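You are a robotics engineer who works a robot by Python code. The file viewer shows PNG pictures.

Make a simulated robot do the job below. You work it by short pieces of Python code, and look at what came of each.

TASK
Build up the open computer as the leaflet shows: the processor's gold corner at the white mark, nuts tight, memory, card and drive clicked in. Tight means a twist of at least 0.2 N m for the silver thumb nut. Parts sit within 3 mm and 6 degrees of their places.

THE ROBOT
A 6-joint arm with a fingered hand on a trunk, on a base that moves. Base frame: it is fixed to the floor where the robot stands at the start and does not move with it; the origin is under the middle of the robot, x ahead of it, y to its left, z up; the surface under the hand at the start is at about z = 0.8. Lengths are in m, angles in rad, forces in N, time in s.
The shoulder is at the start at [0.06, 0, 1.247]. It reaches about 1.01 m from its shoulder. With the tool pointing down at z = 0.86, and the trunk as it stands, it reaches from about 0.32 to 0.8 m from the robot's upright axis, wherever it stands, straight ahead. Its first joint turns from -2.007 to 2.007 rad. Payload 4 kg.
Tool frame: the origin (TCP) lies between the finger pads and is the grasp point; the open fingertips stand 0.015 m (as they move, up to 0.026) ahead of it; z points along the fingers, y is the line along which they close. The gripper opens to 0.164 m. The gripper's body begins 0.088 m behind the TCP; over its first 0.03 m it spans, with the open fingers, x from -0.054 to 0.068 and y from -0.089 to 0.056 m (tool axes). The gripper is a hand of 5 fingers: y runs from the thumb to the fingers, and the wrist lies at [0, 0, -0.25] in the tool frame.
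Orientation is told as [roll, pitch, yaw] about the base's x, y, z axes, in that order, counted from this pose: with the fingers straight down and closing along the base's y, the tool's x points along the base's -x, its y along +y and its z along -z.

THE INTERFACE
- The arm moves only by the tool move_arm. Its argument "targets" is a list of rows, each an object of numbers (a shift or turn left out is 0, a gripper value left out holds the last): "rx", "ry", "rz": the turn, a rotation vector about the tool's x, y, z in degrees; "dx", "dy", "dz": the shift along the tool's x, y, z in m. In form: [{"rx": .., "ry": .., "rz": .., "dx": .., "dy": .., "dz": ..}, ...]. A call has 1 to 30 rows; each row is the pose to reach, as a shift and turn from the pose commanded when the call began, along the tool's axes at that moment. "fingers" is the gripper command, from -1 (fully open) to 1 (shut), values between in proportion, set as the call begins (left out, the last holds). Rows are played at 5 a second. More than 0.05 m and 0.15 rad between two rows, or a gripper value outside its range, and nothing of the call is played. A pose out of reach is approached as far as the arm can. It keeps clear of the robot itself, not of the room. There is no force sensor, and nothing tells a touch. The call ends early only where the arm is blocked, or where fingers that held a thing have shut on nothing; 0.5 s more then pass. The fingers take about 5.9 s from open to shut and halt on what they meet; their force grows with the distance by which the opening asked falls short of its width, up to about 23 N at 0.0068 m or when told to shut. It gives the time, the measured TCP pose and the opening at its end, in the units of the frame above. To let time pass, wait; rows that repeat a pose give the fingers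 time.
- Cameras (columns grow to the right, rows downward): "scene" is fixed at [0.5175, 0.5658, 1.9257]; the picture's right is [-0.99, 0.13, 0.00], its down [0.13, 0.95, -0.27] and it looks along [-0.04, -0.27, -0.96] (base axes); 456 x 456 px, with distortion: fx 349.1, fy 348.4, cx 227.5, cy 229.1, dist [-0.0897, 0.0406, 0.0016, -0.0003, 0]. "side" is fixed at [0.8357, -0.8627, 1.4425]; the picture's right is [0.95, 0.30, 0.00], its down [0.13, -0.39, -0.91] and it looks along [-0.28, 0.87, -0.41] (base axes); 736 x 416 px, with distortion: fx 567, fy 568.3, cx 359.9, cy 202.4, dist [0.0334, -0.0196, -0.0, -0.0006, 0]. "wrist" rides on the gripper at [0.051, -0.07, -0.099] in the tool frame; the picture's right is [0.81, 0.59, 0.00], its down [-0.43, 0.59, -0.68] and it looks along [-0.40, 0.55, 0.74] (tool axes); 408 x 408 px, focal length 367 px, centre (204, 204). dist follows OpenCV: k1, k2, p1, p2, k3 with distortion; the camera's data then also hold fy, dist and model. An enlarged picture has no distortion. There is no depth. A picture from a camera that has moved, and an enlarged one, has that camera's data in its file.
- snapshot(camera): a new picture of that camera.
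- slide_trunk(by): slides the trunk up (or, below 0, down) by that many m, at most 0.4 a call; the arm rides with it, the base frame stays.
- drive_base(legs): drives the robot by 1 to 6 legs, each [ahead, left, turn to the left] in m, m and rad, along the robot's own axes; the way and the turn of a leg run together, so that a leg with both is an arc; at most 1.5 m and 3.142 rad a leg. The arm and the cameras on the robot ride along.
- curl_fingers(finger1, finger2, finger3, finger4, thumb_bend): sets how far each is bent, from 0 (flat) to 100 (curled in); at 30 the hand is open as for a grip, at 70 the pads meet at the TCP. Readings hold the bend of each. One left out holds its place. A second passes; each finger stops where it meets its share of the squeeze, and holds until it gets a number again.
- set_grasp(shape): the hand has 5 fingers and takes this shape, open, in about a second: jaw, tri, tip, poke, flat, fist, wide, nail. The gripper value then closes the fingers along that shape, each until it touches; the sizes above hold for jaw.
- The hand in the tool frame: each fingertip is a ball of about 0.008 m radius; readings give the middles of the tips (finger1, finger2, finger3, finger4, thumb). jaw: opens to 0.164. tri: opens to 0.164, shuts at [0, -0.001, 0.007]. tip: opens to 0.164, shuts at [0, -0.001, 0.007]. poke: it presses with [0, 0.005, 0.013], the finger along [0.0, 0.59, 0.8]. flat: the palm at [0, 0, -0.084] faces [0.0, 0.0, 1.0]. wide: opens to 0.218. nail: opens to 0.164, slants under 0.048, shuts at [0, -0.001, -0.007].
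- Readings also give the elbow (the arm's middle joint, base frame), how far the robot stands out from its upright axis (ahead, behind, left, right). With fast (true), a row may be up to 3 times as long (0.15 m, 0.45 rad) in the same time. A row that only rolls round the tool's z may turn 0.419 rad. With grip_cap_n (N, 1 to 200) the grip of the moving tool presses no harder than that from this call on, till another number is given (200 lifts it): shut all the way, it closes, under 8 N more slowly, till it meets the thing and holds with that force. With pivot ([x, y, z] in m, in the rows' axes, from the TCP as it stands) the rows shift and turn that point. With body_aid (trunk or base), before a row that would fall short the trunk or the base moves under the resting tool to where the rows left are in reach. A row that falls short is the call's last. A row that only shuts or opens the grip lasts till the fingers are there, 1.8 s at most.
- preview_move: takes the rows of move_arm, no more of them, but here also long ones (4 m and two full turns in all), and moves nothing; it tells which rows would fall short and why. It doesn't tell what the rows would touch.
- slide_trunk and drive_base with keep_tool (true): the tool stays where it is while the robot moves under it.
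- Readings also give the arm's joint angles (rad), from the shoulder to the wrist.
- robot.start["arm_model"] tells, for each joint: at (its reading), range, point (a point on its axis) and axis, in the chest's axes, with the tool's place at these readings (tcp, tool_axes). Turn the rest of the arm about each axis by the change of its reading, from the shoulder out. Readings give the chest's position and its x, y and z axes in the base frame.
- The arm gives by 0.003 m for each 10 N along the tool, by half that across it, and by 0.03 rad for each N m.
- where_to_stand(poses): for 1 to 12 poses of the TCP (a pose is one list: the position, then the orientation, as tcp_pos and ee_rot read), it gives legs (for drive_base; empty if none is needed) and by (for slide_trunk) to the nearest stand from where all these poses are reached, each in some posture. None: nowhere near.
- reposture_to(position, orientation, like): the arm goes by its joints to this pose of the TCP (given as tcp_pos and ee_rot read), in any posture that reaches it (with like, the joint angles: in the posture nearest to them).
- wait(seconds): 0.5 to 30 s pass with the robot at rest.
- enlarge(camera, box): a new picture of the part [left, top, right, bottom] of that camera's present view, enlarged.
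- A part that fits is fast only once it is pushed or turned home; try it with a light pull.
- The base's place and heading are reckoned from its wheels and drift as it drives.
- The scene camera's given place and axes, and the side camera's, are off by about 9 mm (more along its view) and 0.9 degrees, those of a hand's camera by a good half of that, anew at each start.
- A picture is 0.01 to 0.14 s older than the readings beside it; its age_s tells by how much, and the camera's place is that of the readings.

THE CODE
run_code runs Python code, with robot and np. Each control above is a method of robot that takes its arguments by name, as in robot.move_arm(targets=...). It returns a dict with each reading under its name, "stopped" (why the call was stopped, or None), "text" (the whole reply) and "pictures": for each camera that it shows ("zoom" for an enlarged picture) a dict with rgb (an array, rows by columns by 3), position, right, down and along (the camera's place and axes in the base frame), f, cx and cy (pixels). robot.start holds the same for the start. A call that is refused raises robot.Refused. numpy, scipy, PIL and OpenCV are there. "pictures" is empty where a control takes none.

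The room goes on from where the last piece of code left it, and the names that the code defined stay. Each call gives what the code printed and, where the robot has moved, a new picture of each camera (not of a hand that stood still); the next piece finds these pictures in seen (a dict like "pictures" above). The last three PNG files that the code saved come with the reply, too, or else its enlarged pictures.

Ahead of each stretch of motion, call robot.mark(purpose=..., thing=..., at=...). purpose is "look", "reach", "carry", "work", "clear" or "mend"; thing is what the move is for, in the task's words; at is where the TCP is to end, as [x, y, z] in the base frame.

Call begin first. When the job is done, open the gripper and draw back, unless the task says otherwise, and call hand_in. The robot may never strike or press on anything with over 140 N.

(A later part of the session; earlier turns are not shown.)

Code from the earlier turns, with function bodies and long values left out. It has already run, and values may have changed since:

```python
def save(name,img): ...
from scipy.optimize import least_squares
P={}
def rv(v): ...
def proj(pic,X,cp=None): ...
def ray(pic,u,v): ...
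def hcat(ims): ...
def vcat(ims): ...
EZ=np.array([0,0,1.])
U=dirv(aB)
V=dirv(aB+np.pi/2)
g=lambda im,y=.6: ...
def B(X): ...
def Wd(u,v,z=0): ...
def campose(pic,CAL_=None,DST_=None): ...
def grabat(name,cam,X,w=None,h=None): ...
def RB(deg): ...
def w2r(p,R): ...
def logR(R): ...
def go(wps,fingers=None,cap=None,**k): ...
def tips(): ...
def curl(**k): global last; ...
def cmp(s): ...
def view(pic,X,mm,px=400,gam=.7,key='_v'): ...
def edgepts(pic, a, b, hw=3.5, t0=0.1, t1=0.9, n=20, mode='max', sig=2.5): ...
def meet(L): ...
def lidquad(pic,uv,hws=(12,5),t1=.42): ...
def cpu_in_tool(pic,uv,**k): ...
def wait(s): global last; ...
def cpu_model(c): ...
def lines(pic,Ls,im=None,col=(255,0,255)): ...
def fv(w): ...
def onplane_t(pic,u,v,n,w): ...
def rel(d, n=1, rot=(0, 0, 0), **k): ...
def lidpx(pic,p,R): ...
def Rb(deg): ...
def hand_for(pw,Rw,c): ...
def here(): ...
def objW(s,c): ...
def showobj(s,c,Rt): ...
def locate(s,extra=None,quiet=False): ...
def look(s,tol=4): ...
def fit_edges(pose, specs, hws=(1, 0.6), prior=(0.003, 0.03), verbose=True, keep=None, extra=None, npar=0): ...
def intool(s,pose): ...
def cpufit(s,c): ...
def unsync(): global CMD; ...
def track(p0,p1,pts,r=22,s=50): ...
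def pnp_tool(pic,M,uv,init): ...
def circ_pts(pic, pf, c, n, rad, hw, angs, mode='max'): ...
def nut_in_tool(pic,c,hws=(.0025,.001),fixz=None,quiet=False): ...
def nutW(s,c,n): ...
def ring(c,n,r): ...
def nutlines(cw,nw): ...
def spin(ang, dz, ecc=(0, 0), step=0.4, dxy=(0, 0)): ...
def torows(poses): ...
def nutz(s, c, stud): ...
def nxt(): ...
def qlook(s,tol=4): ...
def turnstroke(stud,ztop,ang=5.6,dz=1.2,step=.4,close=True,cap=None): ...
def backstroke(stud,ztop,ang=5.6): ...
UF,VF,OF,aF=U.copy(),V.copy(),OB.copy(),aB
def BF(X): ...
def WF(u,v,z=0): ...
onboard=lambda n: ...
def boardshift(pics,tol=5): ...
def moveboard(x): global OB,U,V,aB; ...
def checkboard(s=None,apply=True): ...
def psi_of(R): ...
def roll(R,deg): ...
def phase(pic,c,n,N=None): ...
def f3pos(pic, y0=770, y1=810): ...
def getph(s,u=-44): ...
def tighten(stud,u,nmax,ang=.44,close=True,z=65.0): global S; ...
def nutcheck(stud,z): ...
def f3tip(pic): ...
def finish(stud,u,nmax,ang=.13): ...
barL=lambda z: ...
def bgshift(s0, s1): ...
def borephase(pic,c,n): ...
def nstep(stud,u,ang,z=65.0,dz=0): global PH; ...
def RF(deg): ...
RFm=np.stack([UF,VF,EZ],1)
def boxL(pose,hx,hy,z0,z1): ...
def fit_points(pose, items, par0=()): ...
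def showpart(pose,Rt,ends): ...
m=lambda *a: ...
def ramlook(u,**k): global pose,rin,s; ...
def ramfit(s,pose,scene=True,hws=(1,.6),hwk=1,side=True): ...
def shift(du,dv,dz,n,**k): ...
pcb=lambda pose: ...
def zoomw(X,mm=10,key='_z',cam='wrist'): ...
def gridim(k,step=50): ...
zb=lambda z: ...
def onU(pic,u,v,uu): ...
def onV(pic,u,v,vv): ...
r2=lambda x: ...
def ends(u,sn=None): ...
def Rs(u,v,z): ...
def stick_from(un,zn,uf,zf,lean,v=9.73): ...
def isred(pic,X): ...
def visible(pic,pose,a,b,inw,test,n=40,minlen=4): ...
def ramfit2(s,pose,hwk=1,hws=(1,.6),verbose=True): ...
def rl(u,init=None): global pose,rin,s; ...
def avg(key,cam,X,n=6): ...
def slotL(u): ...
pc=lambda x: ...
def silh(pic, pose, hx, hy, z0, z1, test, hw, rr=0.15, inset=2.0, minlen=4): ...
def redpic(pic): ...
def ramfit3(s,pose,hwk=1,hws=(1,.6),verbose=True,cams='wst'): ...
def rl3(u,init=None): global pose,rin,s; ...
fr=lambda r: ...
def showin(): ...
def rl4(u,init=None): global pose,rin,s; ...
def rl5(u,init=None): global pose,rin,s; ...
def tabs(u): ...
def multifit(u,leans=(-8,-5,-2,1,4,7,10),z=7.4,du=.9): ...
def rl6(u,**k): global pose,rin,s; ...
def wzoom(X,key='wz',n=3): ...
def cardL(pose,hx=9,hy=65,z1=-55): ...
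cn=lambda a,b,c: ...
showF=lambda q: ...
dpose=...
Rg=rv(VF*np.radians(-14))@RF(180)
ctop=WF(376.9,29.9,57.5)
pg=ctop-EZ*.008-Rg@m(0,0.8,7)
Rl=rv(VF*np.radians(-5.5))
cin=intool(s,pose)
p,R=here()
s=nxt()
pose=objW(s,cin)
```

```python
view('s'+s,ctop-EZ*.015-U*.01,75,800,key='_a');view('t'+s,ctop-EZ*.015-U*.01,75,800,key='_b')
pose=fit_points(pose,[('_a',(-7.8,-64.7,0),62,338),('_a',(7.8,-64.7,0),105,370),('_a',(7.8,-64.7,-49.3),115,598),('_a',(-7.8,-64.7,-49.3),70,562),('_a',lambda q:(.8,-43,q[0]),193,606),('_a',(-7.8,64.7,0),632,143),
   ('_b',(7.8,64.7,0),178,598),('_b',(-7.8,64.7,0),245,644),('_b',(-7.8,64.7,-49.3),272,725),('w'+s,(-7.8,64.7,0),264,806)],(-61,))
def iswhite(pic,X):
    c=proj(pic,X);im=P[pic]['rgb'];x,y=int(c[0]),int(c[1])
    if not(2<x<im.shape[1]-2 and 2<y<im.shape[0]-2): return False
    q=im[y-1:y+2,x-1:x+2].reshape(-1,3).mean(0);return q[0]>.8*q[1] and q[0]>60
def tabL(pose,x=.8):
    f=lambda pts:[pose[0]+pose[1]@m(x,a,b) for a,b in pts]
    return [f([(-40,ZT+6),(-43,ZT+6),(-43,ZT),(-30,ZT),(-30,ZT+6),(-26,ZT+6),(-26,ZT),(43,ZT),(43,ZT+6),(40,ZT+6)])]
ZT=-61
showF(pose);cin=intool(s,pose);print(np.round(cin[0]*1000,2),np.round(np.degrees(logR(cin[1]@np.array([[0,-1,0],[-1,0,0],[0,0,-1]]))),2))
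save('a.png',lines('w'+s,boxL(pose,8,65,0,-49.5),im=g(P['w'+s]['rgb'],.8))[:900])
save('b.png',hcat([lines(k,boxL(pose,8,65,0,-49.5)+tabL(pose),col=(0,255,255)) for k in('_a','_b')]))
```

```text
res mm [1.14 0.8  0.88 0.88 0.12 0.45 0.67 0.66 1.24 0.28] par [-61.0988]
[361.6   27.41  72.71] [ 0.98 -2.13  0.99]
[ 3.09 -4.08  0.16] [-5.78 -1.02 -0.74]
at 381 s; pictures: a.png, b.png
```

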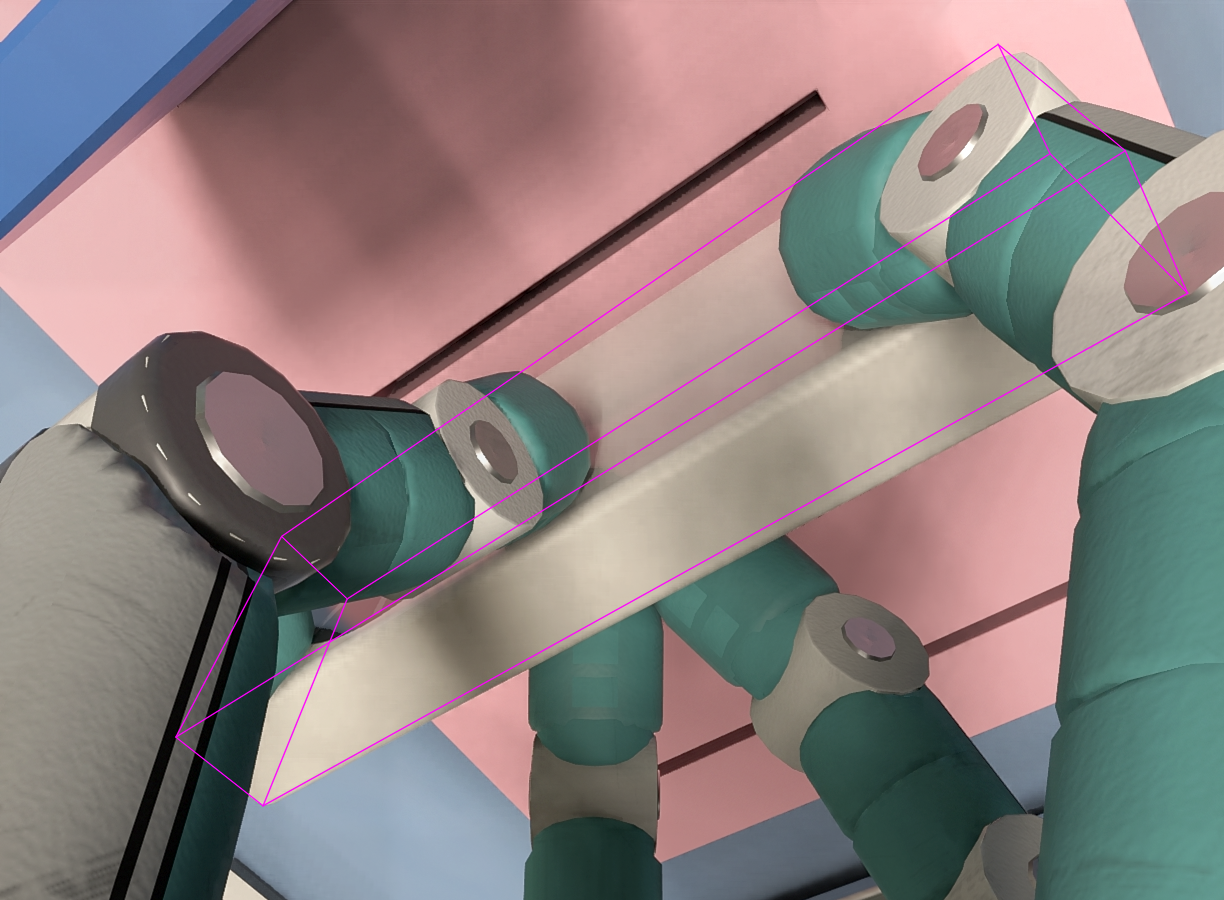

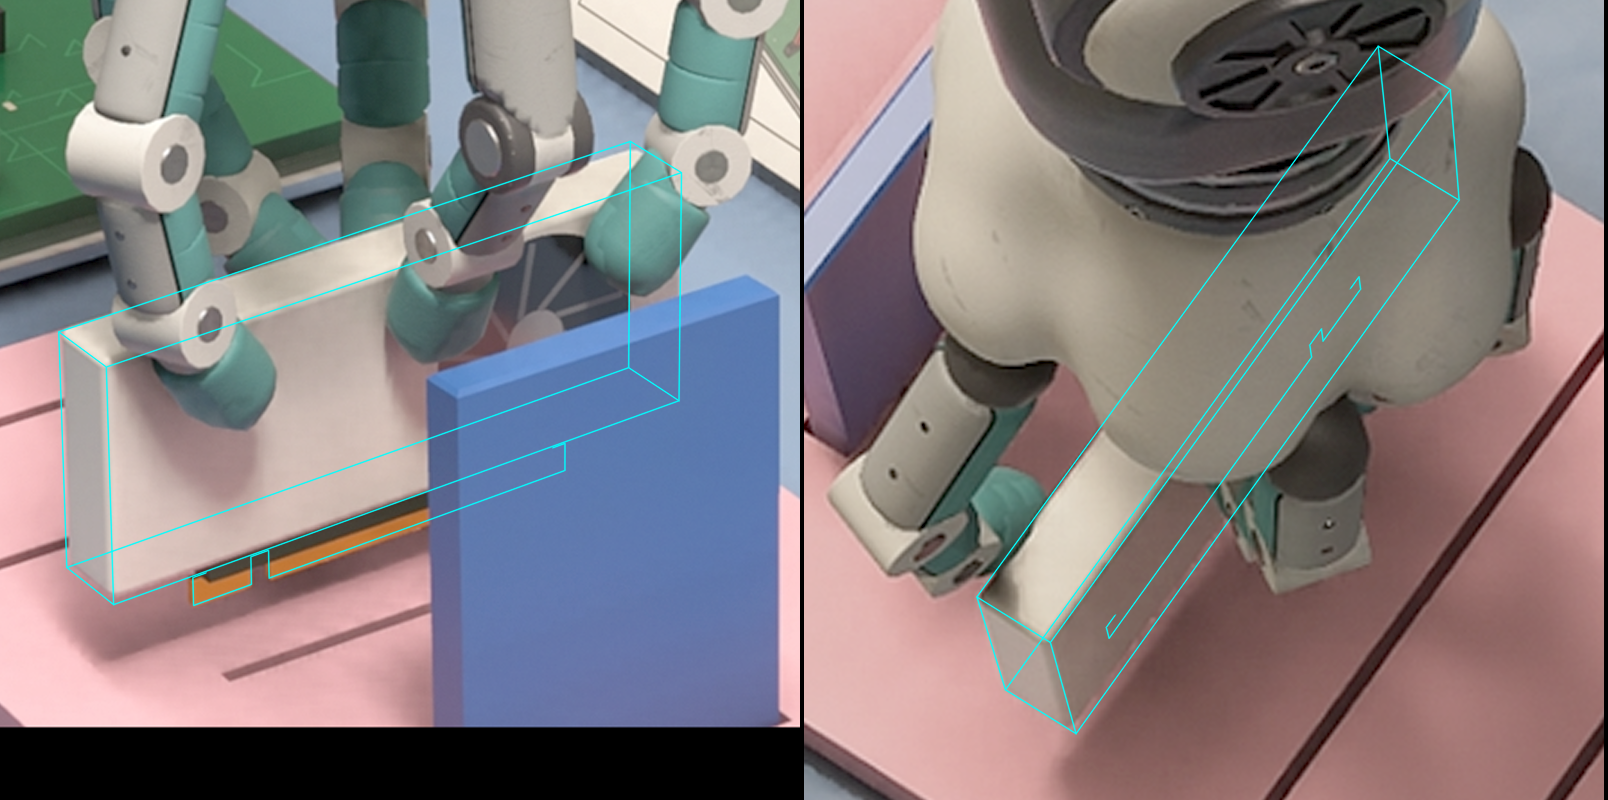

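```python
def fit_mixed(pose,pts,lns,par0=(),sig=.3,pprior=None,verbose=True):
    # pts: (pic,model,u,v); lns: (pic,modelA,modelB,u,v): the pixel lies on that edge
    ev=lambda mm,x:np.array(mm(x[6:]*1000) if callable(mm) else mm)*.001
    def res(x):
        R=rv(x[3:6])@pose[1];r=[];o=pose[0]+x[:3]
        for pic,mm,u,v in pts:
            X=o+R@ev(mm,x);k=np.linalg.norm(X-campose(pic)[0])/P[pic]['f']*1000;r+=list((proj(pic,X)-(u,v))*k)
        for pic,a,b,u,v in lns:
            A,B_=proj(pic,o+R@ev(a,x)),proj(pic,o+R@ev(b,x));d=(B_-A)/np.linalg.norm(B_-A);k=np.linalg.norm(o-campose(pic)[0])/P[pic]['f']*1000
            r.append((np.array([u,v])-A)@np.array([-d[1],d[0]])*k)
        r=np.array(r)/sig
        return np.r_[r,(x[6:]*1000-par0)/pprior] if pprior is not None else r
    q=least_squares(res,np.r_[np.zeros(6),np.array(par0)*.001],x_scale=.001)
    if verbose: print('res',np.round(q.fun*sig,2),'par',np.round(q.x[6:]*1000,2))
    return pose[0]+q.x[:3],rv(q.x[3:6])@pose[1]
w='w'+s
pose=fit_mixed(pose,[('_a',cn(-1,-1,0),62,338),('_a',cn(1,-1,0),105,370),('_a',cn(1,-1,1),115,598),('_a',cn(-1,-1,1),70,562),('_a',lambda q:(.8,-43,q[3]),193,606),('_a',cn(-1,1,0),632,143),
   ('_b',cn(1,1,0),178,598),('_b',cn(-1,1,0),245,644),('_b',cn(-1,1,1),272,725),(w,cn(-1,1,0),264,806)],
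   [(w,cn(-1,-1,0),cn(-1,1,0),*c) for c in((1060,390),(660,600),(430,720))]+[(w,cn(1,-1,1),cn(1,1,1),*c) for c in((780,222),(540,374))],(7.8,64.7,49,-61))
cin=intool(s,pose)
def showc(c): print('in hand',np.round(c[0]*1000,2),np.round(np.degrees(logR(c[1]@np.array([[0,-1,0],[-1,0,0],[0,0,-1]]))),2))
showc(cin)
Rc=Rb(-90);pa,Ra=hand_for(Wd(12,105,79),Rc,cin);p,R=here()
go([(p+EZ*.03-U*.04+V*.012,rv(-EZ*.15)@R,.02),(pa+EZ*.028+U*.07,Ra,.03),(pa+EZ*.02+U*.008,Ra,.02),(pa,Ra,.008)])
def cardlook():
    global s
    s=nxt();qlook(s);avg('s'+s,'side',Wd(12,105,35),3);avg('t'+s,'scene',Wd(12,105,35),3);tips()
def cardshow():
    L=boxL(pose,CD[0],CD[1],0,-CD[2])+tabL(pose)
    save('a.png',lines('w'+s,L,im=g(P['w'+s]['rgb'],.8))[:950])
    save('b.png',hcat([lines(view(c+s,Wd(12,105,35),r,800,key=k),L,col=(0,255,255)) for c,k,r in(('s','_a',60),('t','_b',80))]))
CD=(7.8,64.6,48.5)
cardlook();pose=objW(s,cin);cardshow()
```

```text
res [-0.59 -0.72 -0.44 -0.28  0.02 -0.31  0.36 -0.37  0.15 -0.01 -0.6   0.03 -0.04 -0.49  0.52 -0.37 -0.69  1.66  0.23 -0.34 -0.71 -0.53 -0.35 -0.2   0.05] par [  7.79  63.69  47.91 -60.92]
in hand [ 2.29 -1.69  1.52] [-5.5  -2.14  1.09]
t 386.0 stop None | B [ 15.5 107.5  77.9] psi 91.29 | meas-cmd [ 1.2  0.7 -2.4] [ 0.9 -9.3  2.5] | w 0.0297 bend [51.0, 66.0, 65.0, 51.0, 66.0] q6 -0.25 trunk 0.215
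152 true B [ 14.72 108.35  77.32] psi 91.31 tilt [-27.6 -95.2] | true-TC [ 0.99 -0.14 -0.05] [ 1.  -2.   3.3]
tips [[45.2, -15.4, 6.9], [9.3, 12.4, 7.8], [-9.1, 12.9, 8.5], [-44.6, -16.5, 5.9], [-0.1, -15.1, 6.9]]
at 386 s; pictures: scene, wrist, side, a.png, b.png
```

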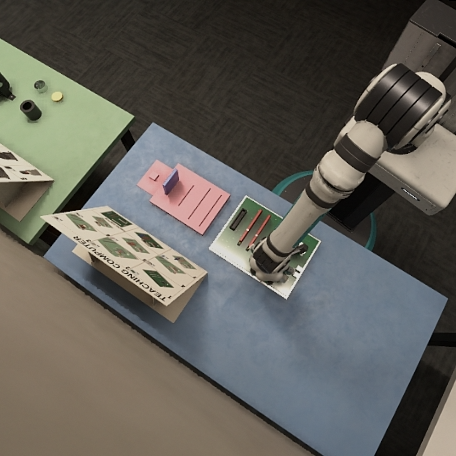

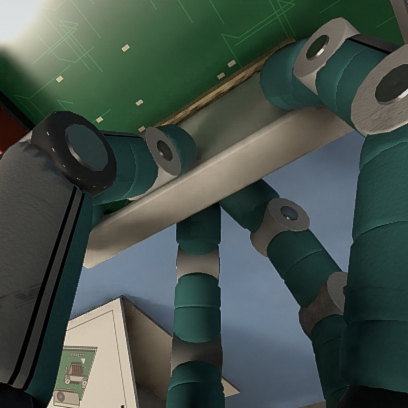

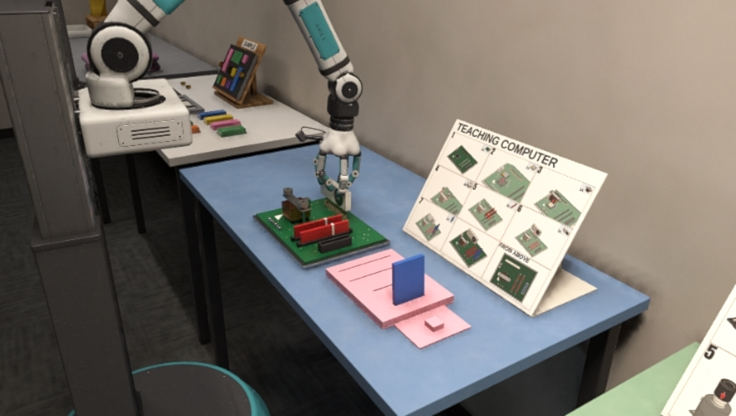

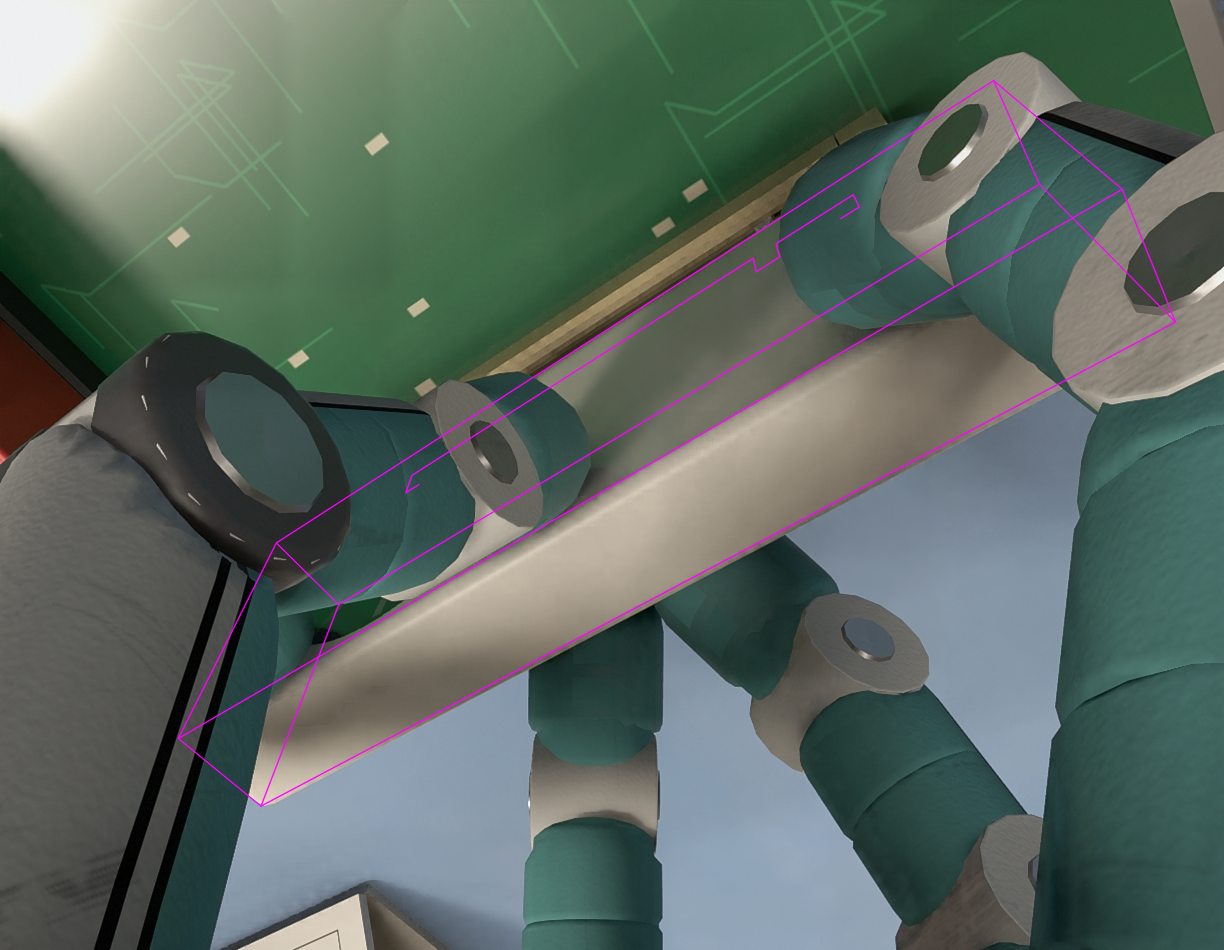

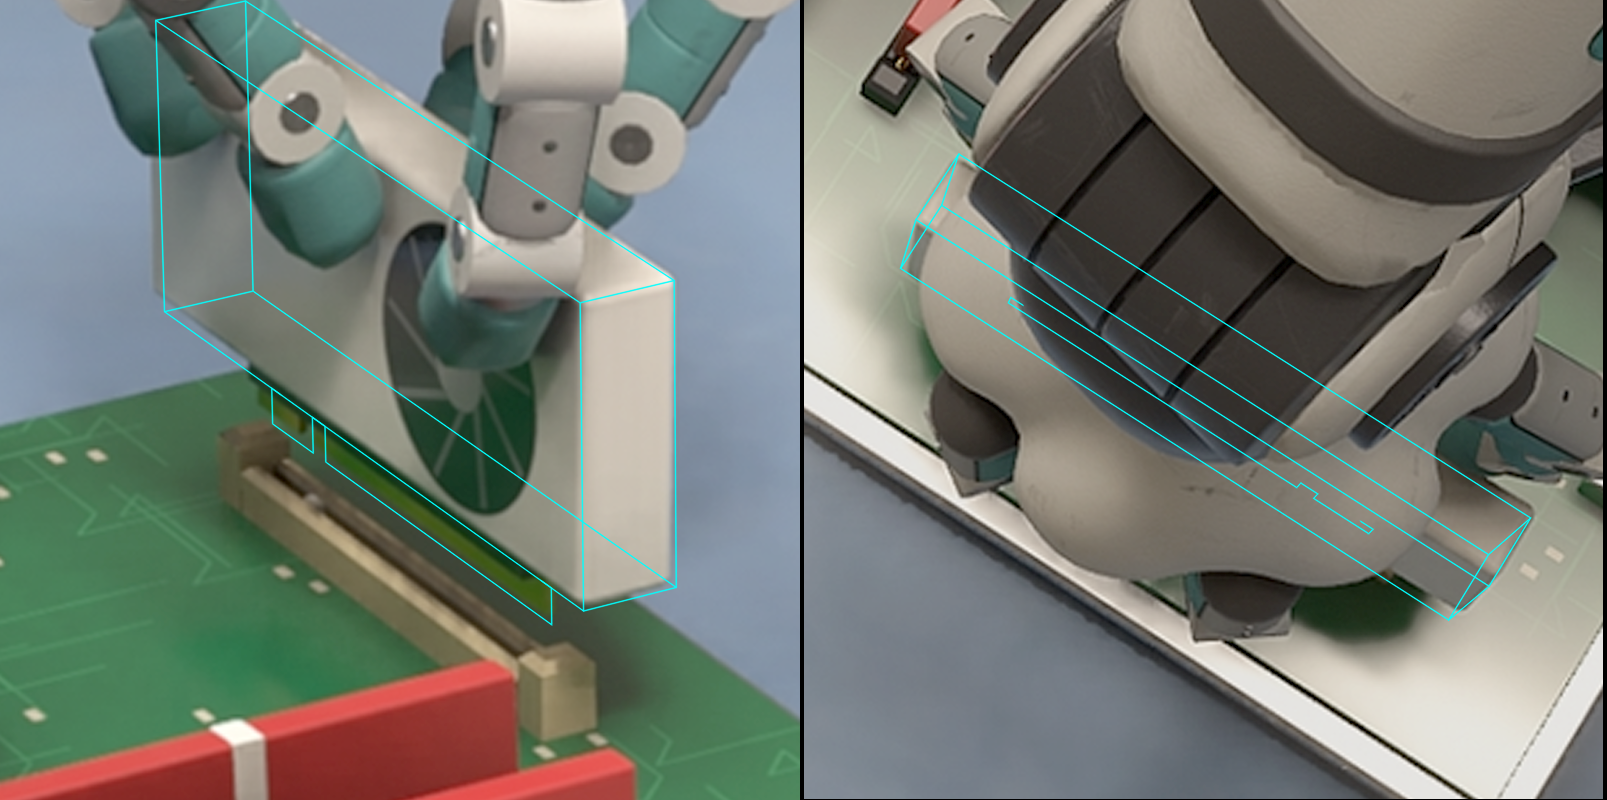

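```python
ks=[view('s'+s,Wd(-30,105,22),24,700,gam=.6,key='_a'),view('s'+s,Wd(62,105,24),24,700,gam=.6,key='_b'),view('t'+s,Wd(-50,106,55),20,700,gam=.6,key='_c'),view('t'+s,Wd(74,106,55),20,700,gam=.6,key='_d')]
save('a.png',vcat([hcat([gridim(k) for k in ks[:2]]),hcat([gridim(k) for k in ks[2:]])]))
save('b.png',hcat([gridim(view('s'+s,Wd(72,106,68),20,600,gam=.9,key='_e')),gridim(view('w'+s,Wd(74,112,75),10,600,gam=.9,key='_f'))]))
```

```text
at 386 s; pictures: a.png, b.png
```

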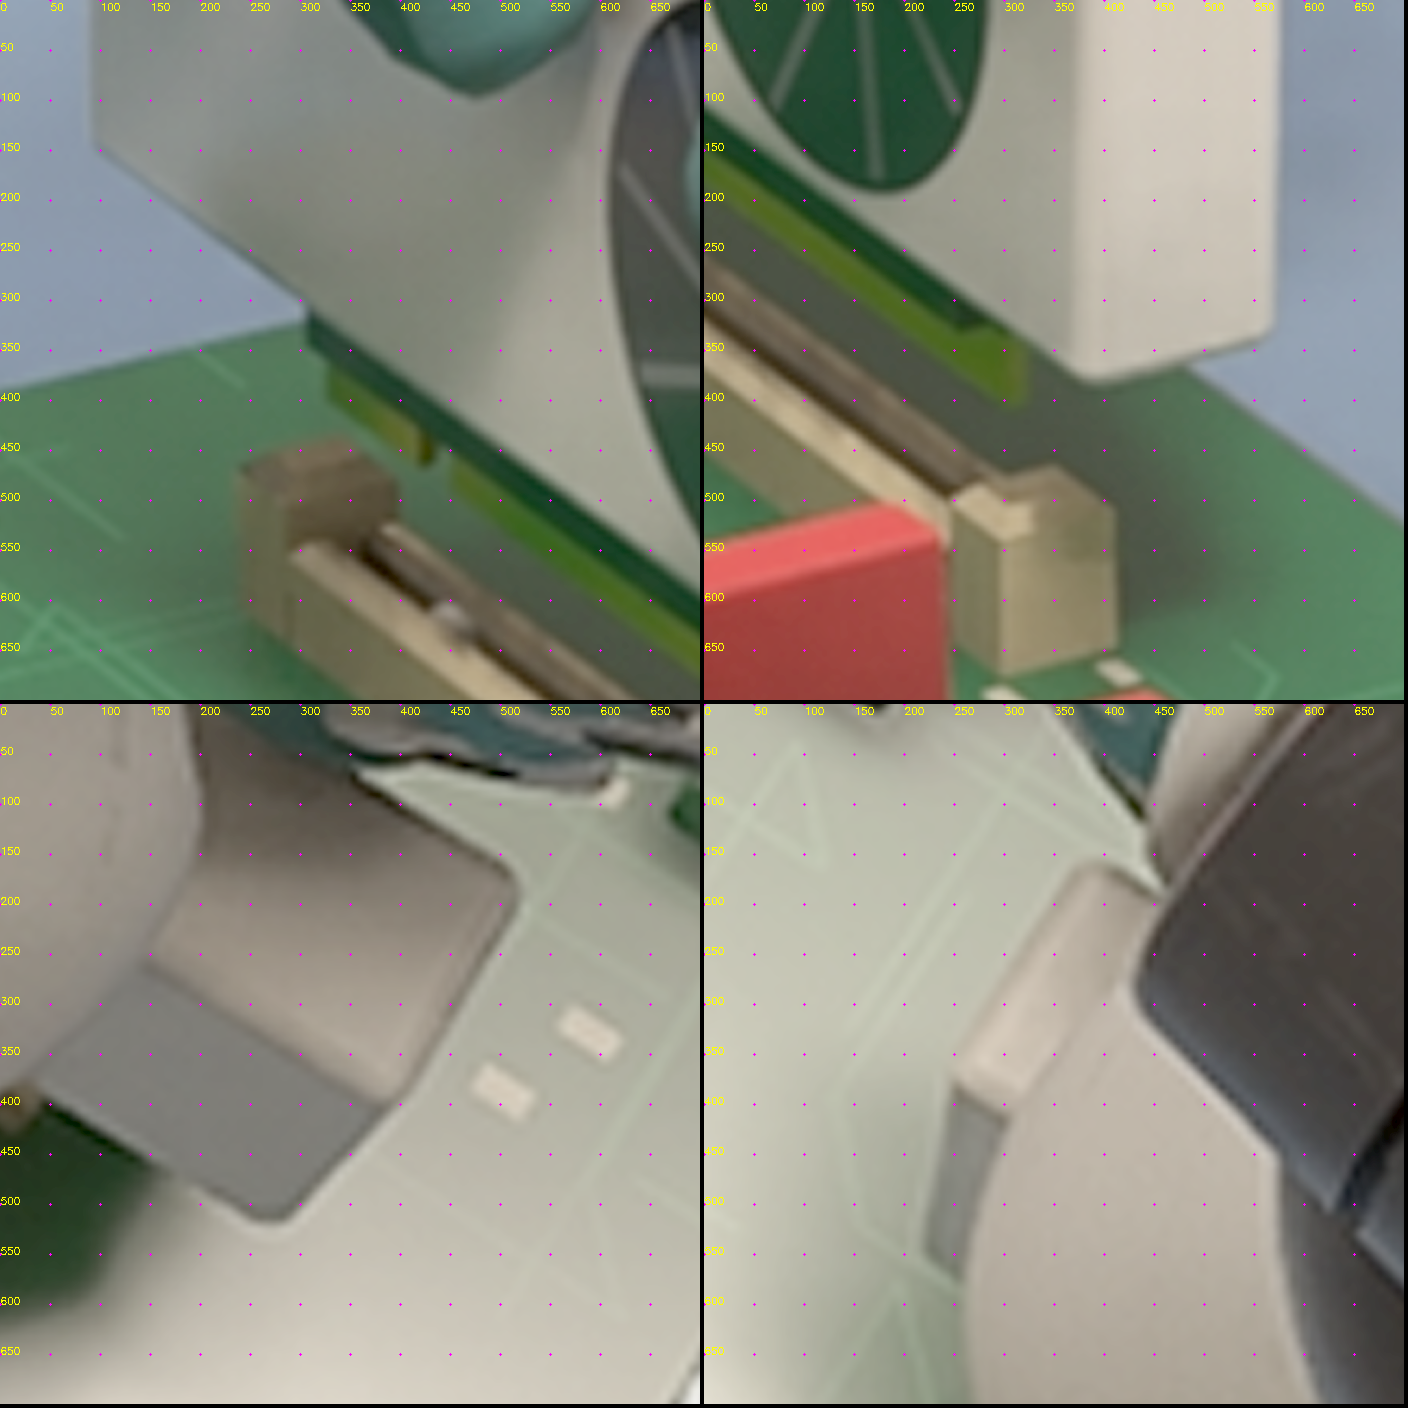

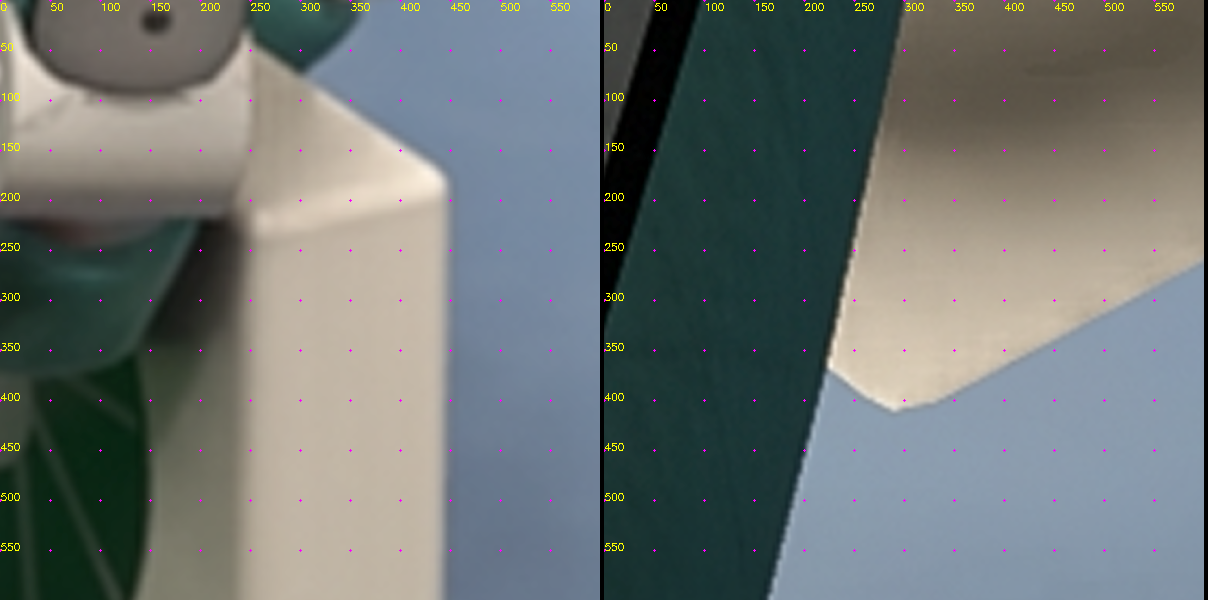

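```python
def rb_edge(e,q):
    # e: three entries (x,y,z): +1/-1 for a side, or a (from,to) range in mm; z: 1 top, -1 bottom
    hx,hy,h,r=q[:4];a=np.zeros(3);b=np.zeros(3)
    for i,v in enumerate(e):
        if isinstance(v,tuple): a[i],b[i]=v
        else: a[i]=b[i]=(v*(hx-r),v*(hy-r),-r if v>0 else -h+r)[i]
    return a*.001,b*.001,r
def rbfit(pose,specs,q0,qs,lines_=(),hws=(1,.6,.5),verbose=True,prior=(.003,.03)):
    p,R=pose;q=np.array(q0,float)
    for f in hws:
        D=[]
        for pic,e,hw in list(specs)+list(lines_):
            fn=e if callable(e) else (lambda q,e=e:rb_edge(e,q))
            a,b,r=fn(q);cp=campose(pic);A,B_=proj(pic,p+R@a),proj(pic,p+R@b);d=(B_-A)/np.linalg.norm(B_-A);n=np.array([-d[1],d[0]])
            sg=np.sign(n@((A+B_)/2-proj(pic,p+R@m(0,0,-q[2]/2))));k=lambda X:((X-cp[0])@cp[1][:,2])/P[pic]['f']*1000
            pts=edgepts(pic,A+sg*n*r/k(p+R@a),B_+sg*n*r/k(p+R@b),hw=max(2,hw*f),t0=0,t1=1,n=int(np.clip(np.linalg.norm(b-a)*1000/2.5,5,16)),mode='max')
            if len(pts): D.append((pic,fn,np.array([ray(pic,*u)[1] for u in pts]),cp[0]))
        def res(x,det=False):
            Rn=rv(x[3:6])@R;o=p+x[:3];qq=q+x[6:]*1000;out=[]
            for pic,fn,rays,c in D:
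                a,b,r=fn(qq);A=o+Rn@a;d=Rn@(b-a);n=np.cross(rays,d);n/=np.linalg.norm(n,axis=1)[:,None]
                sg=np.sign(n@(A-(o+Rn@m(0,0,-qq[2]/2))));e=sg*(n@(c-A))*1000-r
                out.append(e if det else e/(.15 if P[pic]['cam']=='wrist' else .35))
            if det: return out
            return np.concatenate(out+[(o-pose[0])/prior[0],logR(Rn@pose[1].T)/prior[1],(qq-q0)/qs])
        z=least_squares(res,np.zeros(6+len(q)),x_scale=.001,loss='soft_l1');e=res(z.x,True);p,R,q=p+z.x[:3],rv(z.x[3:6])@R,q+z.x[6:]*1000
    if verbose: print('res',[(d[0],round(float(np.median(x)),2)) for d,x in zip(D,e)],'dims',np.round(q,2))
    return (p,R),q
def cardspecs(s):
    w,sd,t='w'+s,'s'+s,'t'+s
    sp=[(sd,(1,(-61,-25),-1),4),(sd,(1,(-20,61),-1),4),(sd,(1,-1,(-45,-27)),4),(sd,(-1,1,(-45,-4)),4),(sd,((-5.5,5.5),1,-1),4),(sd,(-1,(48,61),1),4),
        (t,(1,(-61,-55),1),3),(t,((-5.5,5.5),-1,1),3),(t,((-5.5,5.5),1,1),3),(t,(-1,(-61,-51),-1),3),(t,(-1,-1,(-44,-5)),3),(t,(-1,1,(-44,-5)),3),
        (w,(-1,(-40,-15),1),10),(w,(-1,(-10,20),1),10),(w,(-1,(25,61),1),10),(w,(1,(-25,6),-1),7),(w,((-6,-5),1,1),10)]
    ln=[(sd,lambda q:(m(.8,-24,q[4]),m(.8,40,q[4]),0),3),(sd,lambda q:(m(-.8,43,q[4]+.5),m(-.8,43,q[4]+3.5),0),3),(sd,lambda q:(m(.8,-43,q[4]+.5),m(.8,-43,q[4]+2.5),0),3)]
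    return sp,ln
pose=fit_mixed(pose,[('_a',(7.5,-64.5,-48),92,146),('_b',(7.5,64.5,-48),380,384),('_b',(-7.5,64.5,-48),570,335),('_e',(-7.5,64.5,-.5),448,177),('_c',(7.5,-64.5,-.5),523,178),('_d',(7.5,64.5,-.5),388,158),('_c',(-7.5,-64.5,-48),272,526),('_f',(-7.5,64.5,-.5),292,412)],
   [(w,(-7.5,-60,-.5),(-7.5,60,-.5),*c) for w in['w'+s] for c in((1060,390),(660,600),(430,720))]+[(w,(7.5,-60,-48),(7.5,60,-48),*c) for w in['w'+s] for c in((780,222),(540,374))])
sp,ln=cardspecs(s)
pose,CQ=rbfit(pose,sp,(8,65,48.5,1.8,-60),np.array([.5,1,1,.5,1]),ln)
showpart(pose,Rc,[(0,-43,CQ[4]),(0,43,CQ[4])]);ZT=CQ[4];CD=CQ[:3];cin=intool(s,pose);showc(cin)
def cslot(v=105,u=12):
    Rq=Rb(0);return sum([boxL((Wd(u+d,v,0),Rq),2,3,11.5,11.5)[:1]+boxL((Wd(u+d,v,0),Rq),3.5,4.5,10,0) for d in(-46.9,46.9)],[])+[[Wd(u-43,v+a,z),Wd(u+43,v+a,z)] for a,z in((-4.5,0),(-3.5,7.5),(-2.2,7.5),(2.2,7.5))]
def cardends():
    ks=[view('s'+s,Wd(-30,105,14),16,600,gam=.6,key='_a'),view('s'+s,Wd(56,105,14),16,600,gam=.6,key='_b'),view('w'+s,Wd(-8,103,7),28,600,gam=.6,key='_c')]
    save('c.png',vcat([hcat([P[k]['rgb'] for k in ks]),hcat([lines(k,tabL(pose),im=lines(k,cslot()),col=(0,255,255)) for k in ks])]))
cardends()
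```

```text
res [-0.02 -0.31  0.12 -0.38  0.04 -0.21  0.23  0.37 -0.14  0.48 -0.09 -0.3   0.05  0.04  0.02 -0.01 -0.34 -0.24 -0.1  -0.3   0.15] par []
res [('s152', 0.18), ('s152', -0.01), ('s152', -0.07), ('s152', -0.06), ('s152', -0.08), ('s152', -0.2), ('t152', 0.11), ('t152', 0.15), ('t152', -0.31), ('t152', -0.05), ('t152', -0.05), ('t152', 0.08), ('w152', 0.03), ('w152', 0.06), ('w152', -0.04), ('w152', -0.03), ('w152', -0.0), ('s152', 0.03), ('s152', 0.02), ('s152', 0.09)] dims [  7.97  64.77  49.51   1.58 -61.5 ]
top B [ 12.29 106.19  78.51] rot U,V,Z deg [-0.5   0.9   1.04] ends [[-31.65, 104.86, 17.69], [54.32, 106.42, 16.34]]
in hand [ 2.5  -2.21 -0.91] [-4.94 -0.79  0.15]
at 386 s; pictures: c.png
```

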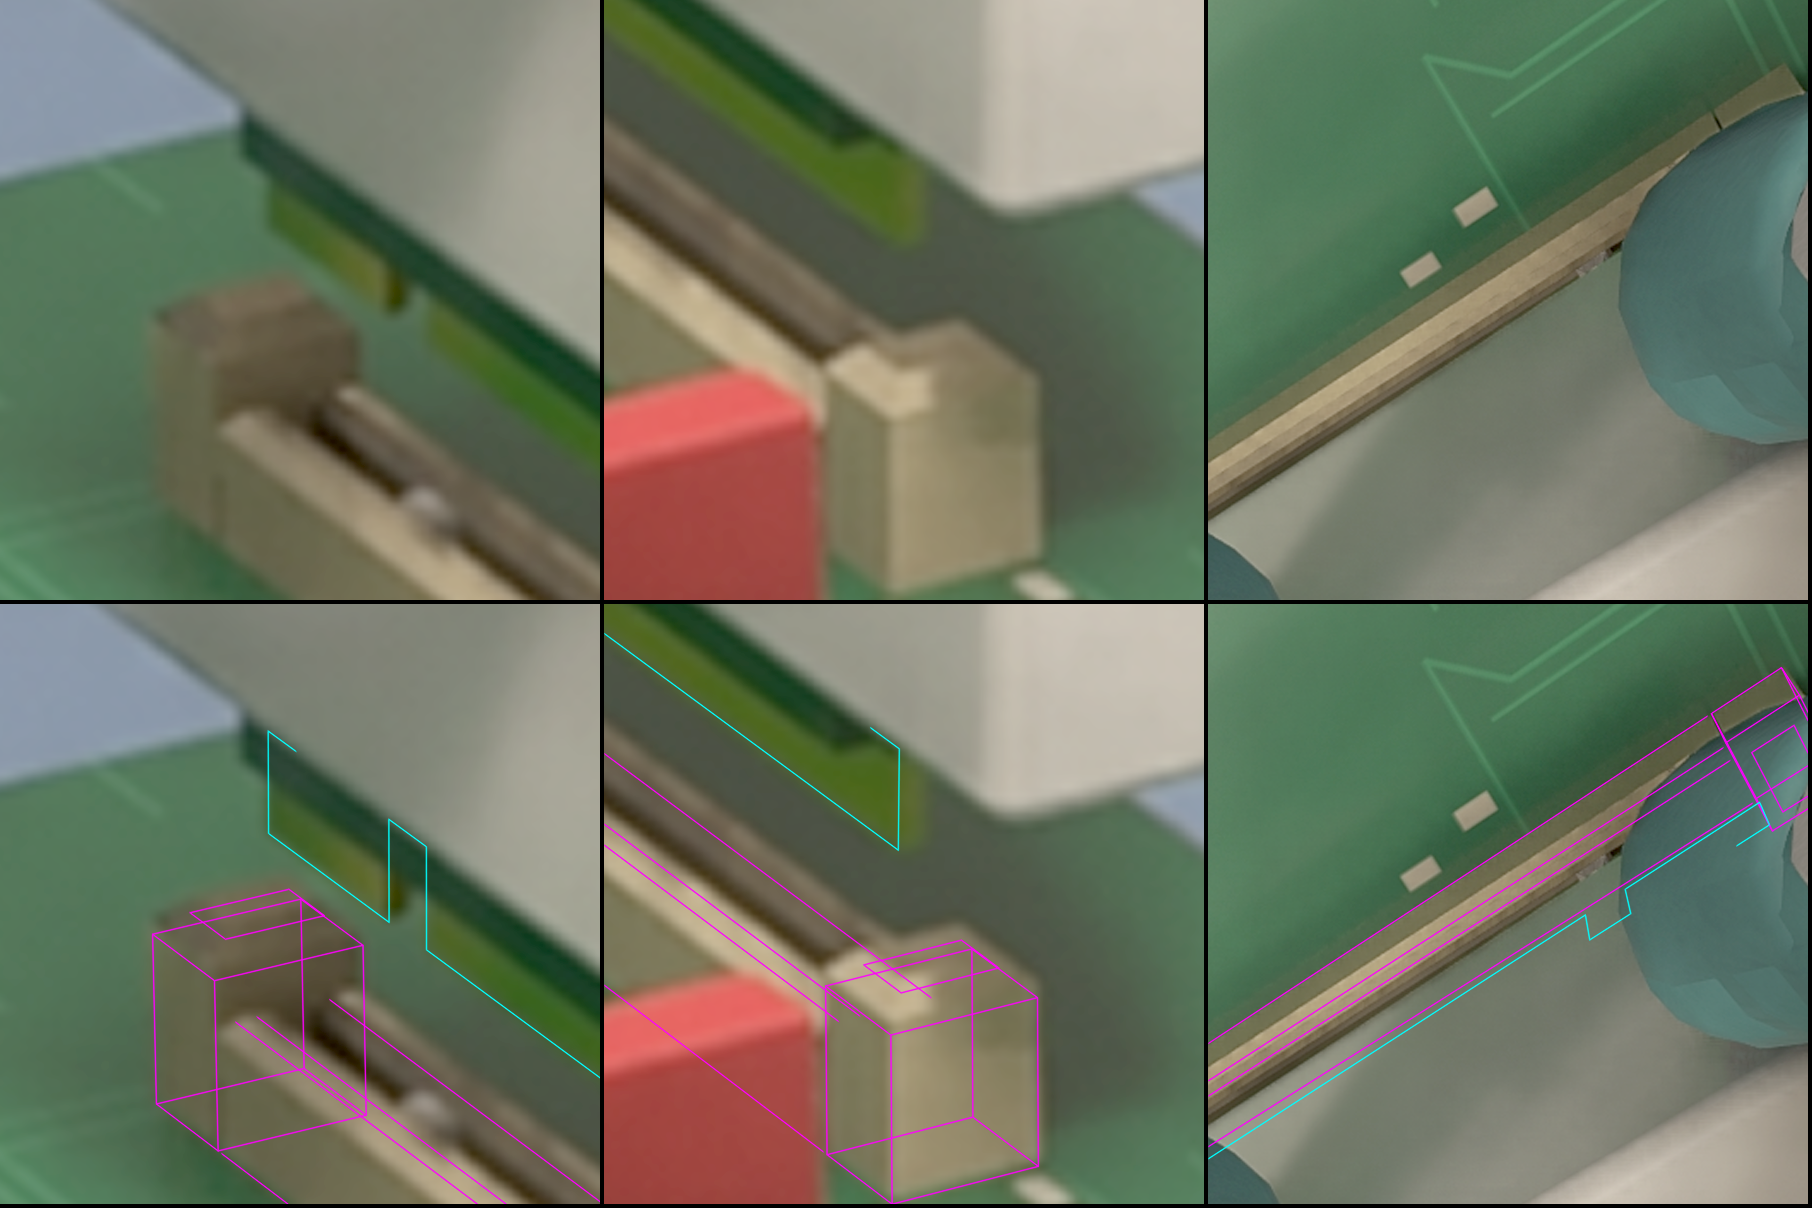

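```python
def debias(pic,X,d):
    if P[pic].get('deb'): return
    e=proj(pic,X+d)-proj(pic,X);P[pic]['cx']+=e[0];P[pic]['cy']+=e[1];P[pic]['deb']=1
def cardfit(qs=np.array([.02,.02,.02,.02,.02])):
    global pose,CQ,cin,ZT,CD
    debias('s'+s,Wd(12,105,10),EZ*.0005-V*.0001);debias('t'+s,Wd(12,105,10),(-.2*U+.2*V)*.001)
    sp,ln=cardspecs(s);pose,CQ=rbfit(pose,sp,CQ,qs,ln if B(pose[0])[2]>72 else ln[:0])
    showpart(pose,Rc,[(0,-43,CQ[4]),(0,43,CQ[4])]);ZT=CQ[4];CD=CQ[:3];cin=intool(s,pose);showc(cin);cardends()
CQ=np.array([8,65,49.5,1.6,-61.5]);cardfit(np.array([.1,.3,.5,.3,.5]))
pa,Ra=hand_for(Wd(12,105,13.8-ZT),Rc,cin)
go([(pa,Ra,.001)],sm=1.5,w=.01)
cardlook();pose=objW(s,cin);cardfit()
```

```text
res [('s152', 0.28), ('s152', 0.03), ('s152', -0.08), ('s152', -0.08), ('s152', -0.17), ('s152', -0.45), ('t152', 0.22), ('t152', 0.21), ('t152', -0.2), ('t152', -0.23), ('t152', -0.06), ('t152', 0.09), ('w152', 0.04), ('w152', 0.06), ('w152', -0.04), ('w152', -0.05), ('w152', -0.01), ('s152', 0.02), ('s152', -0.05), ('s152', 0.04)] dims [  7.92  64.71  49.96   1.56 -62.01]
top B [ 12.49 106.19  78.55] rot U,V,Z deg [-0.42  1.05  1.14] ends [[-31.62, 104.87, 17.34], [54.34, 106.58, 15.77]]
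in hand [ 2.31 -2.21 -0.95] [-5.02 -0.65  0.05]
t 387.4 stop None | B [ 14.1 107.2  74.8] psi 89.70 | meas-cmd [-0.2  0.1  0.2] [ 2.6  1.7 -6.7] | w 0.0297 bend [51.0, 66.0, 65.0, 51.0, 66.0] q6 -0.194 trunk 0.215
153 true B [ 14.56 106.8   74.43] psi 89.79 tilt [-13.6 -85.2] | true-TC [ 1.27 -0.47 -0.26] [ 3.1 -0.2 -1.8]
tips [[45.2, -15.4, 6.9], [9.3, 12.4, 7.8], [-9.1, 12.9, 8.5], [-44.6, -16.5, 5.9], [-0.1, -15.1, 6.9]]
res [('s153', 0.04), ('s153', -0.05), ('s153', -0.17), ('s153', 0.16), ('s153', -0.08), ('s153', -0.39), ('t153', 0.28), ('t153', 0.29), ('t153', -0.47), ('t153', -0.23), ('t153', 0.07), ('t153', -0.02), ('w153', 0.02), ('w153', 0.06), ('w153', -0.05), ('w153', -0.12), ('w153', 0.14), ('s153', 0.64), ('s153', 0.12), ('s153', -0.09)] dims [  7.92  64.72  49.95   1.56 -62.02]
top B [ 12.16 104.88  75.36] rot U,V,Z deg [-0.11 -0.01 -0.35] ends [[-30.82, 105.03, 13.33], [55.18, 104.5, 13.35]]
in hand [ 2.4  -2.   -0.73] [-4.79 -0.77  0.11]
at 387 s; pictures: scene, wrist, side, c.png
```

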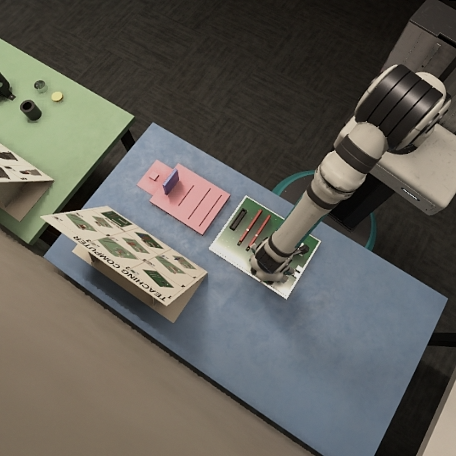

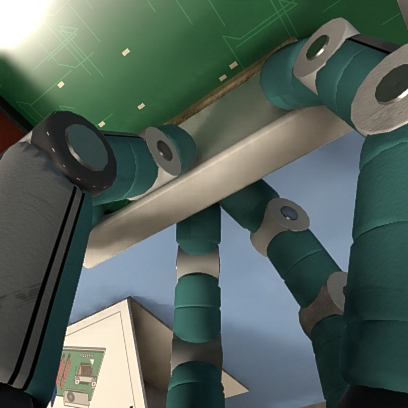

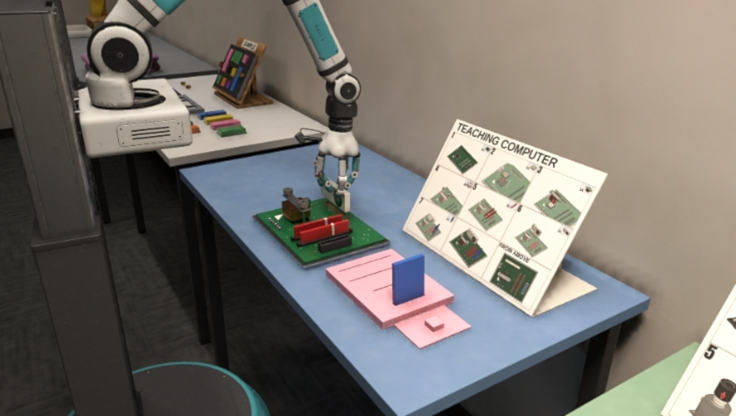

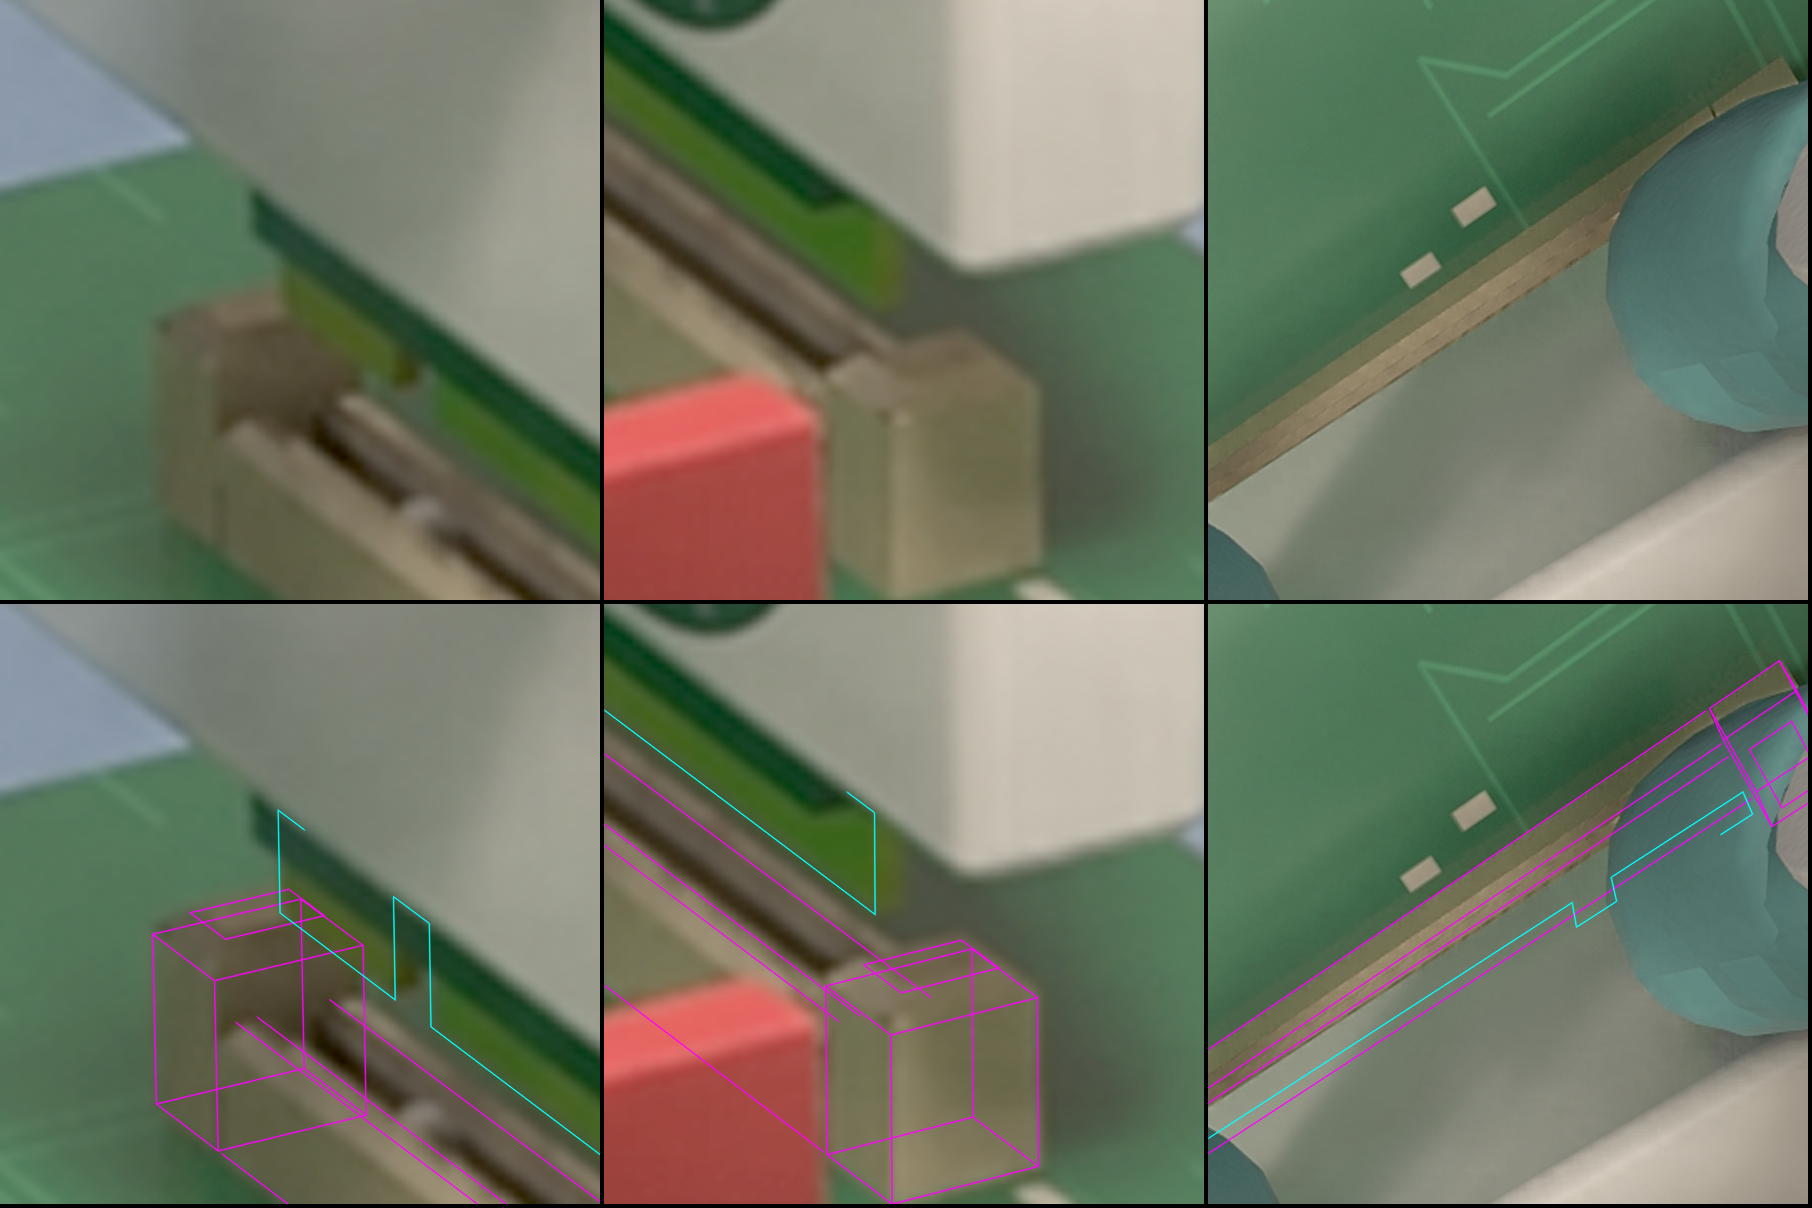

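```python
p,R=here();R2=rv(EZ*np.radians(.25))@R;d=V*.00012-U*.0001
go([(p+d-EZ*.001,R2,.0007),(p+d-EZ*.004,R2,.001)],sm=1.2,w=.01)
cardlook();pose=objW(s,cin);cardfit()
```

```text
t 388.9 stop None | B [ 14.5 107.4  71.4] psi 90.27 | meas-cmd [-0.   0.5  1. ] [-1.5 -1.2  4.1] | w 0.0297 bend [51.0, 66.0, 65.0, 51.0, 66.0] q6 -0.201 trunk 0.215
154 true B [ 14.28 107.31  71.82] psi 90.28 tilt [-12.2 -86.8] | true-TC [ 1.09 -0.06  1.13] [ 1.6 -0.8  2.3]
tips [[45.2, -15.4, 6.9], [9.3, 12.4, 7.8], [-9.1, 12.9, 8.5], [-44.6, -16.5, 5.9], [-0.1, -15.1, 6.9]]
res [('s154', 0.17), ('s154', 0.04), ('s154', -0.23), ('s154', 0.15), ('s154', -0.06), ('s154', -0.39), ('t154', 0.08), ('t154', 0.32), ('t154', -0.1), ('t154', -0.21), ('t154', 0.06), ('t154', -0.04), ('w154', 0.01), ('w154', 0.06), ('w154', -0.05), ('w154', -0.01), ('w154', 0.08), ('s154', 0.02), ('s154', -0.06), ('s154', 0.06)] dims [  7.91  64.73  49.95   1.56 -62.02]
top B [ 11.93 105.31  72.9 ] rot U,V,Z deg [-0.15  0.14  0.18] ends [[-31.22, 105.0, 10.99], [54.78, 105.28, 10.79]]
in hand [ 2.37 -2.08 -0.88] [-4.82 -0.58  0.06]
at 389 s; pictures: scene, wrist, side, c.png
```

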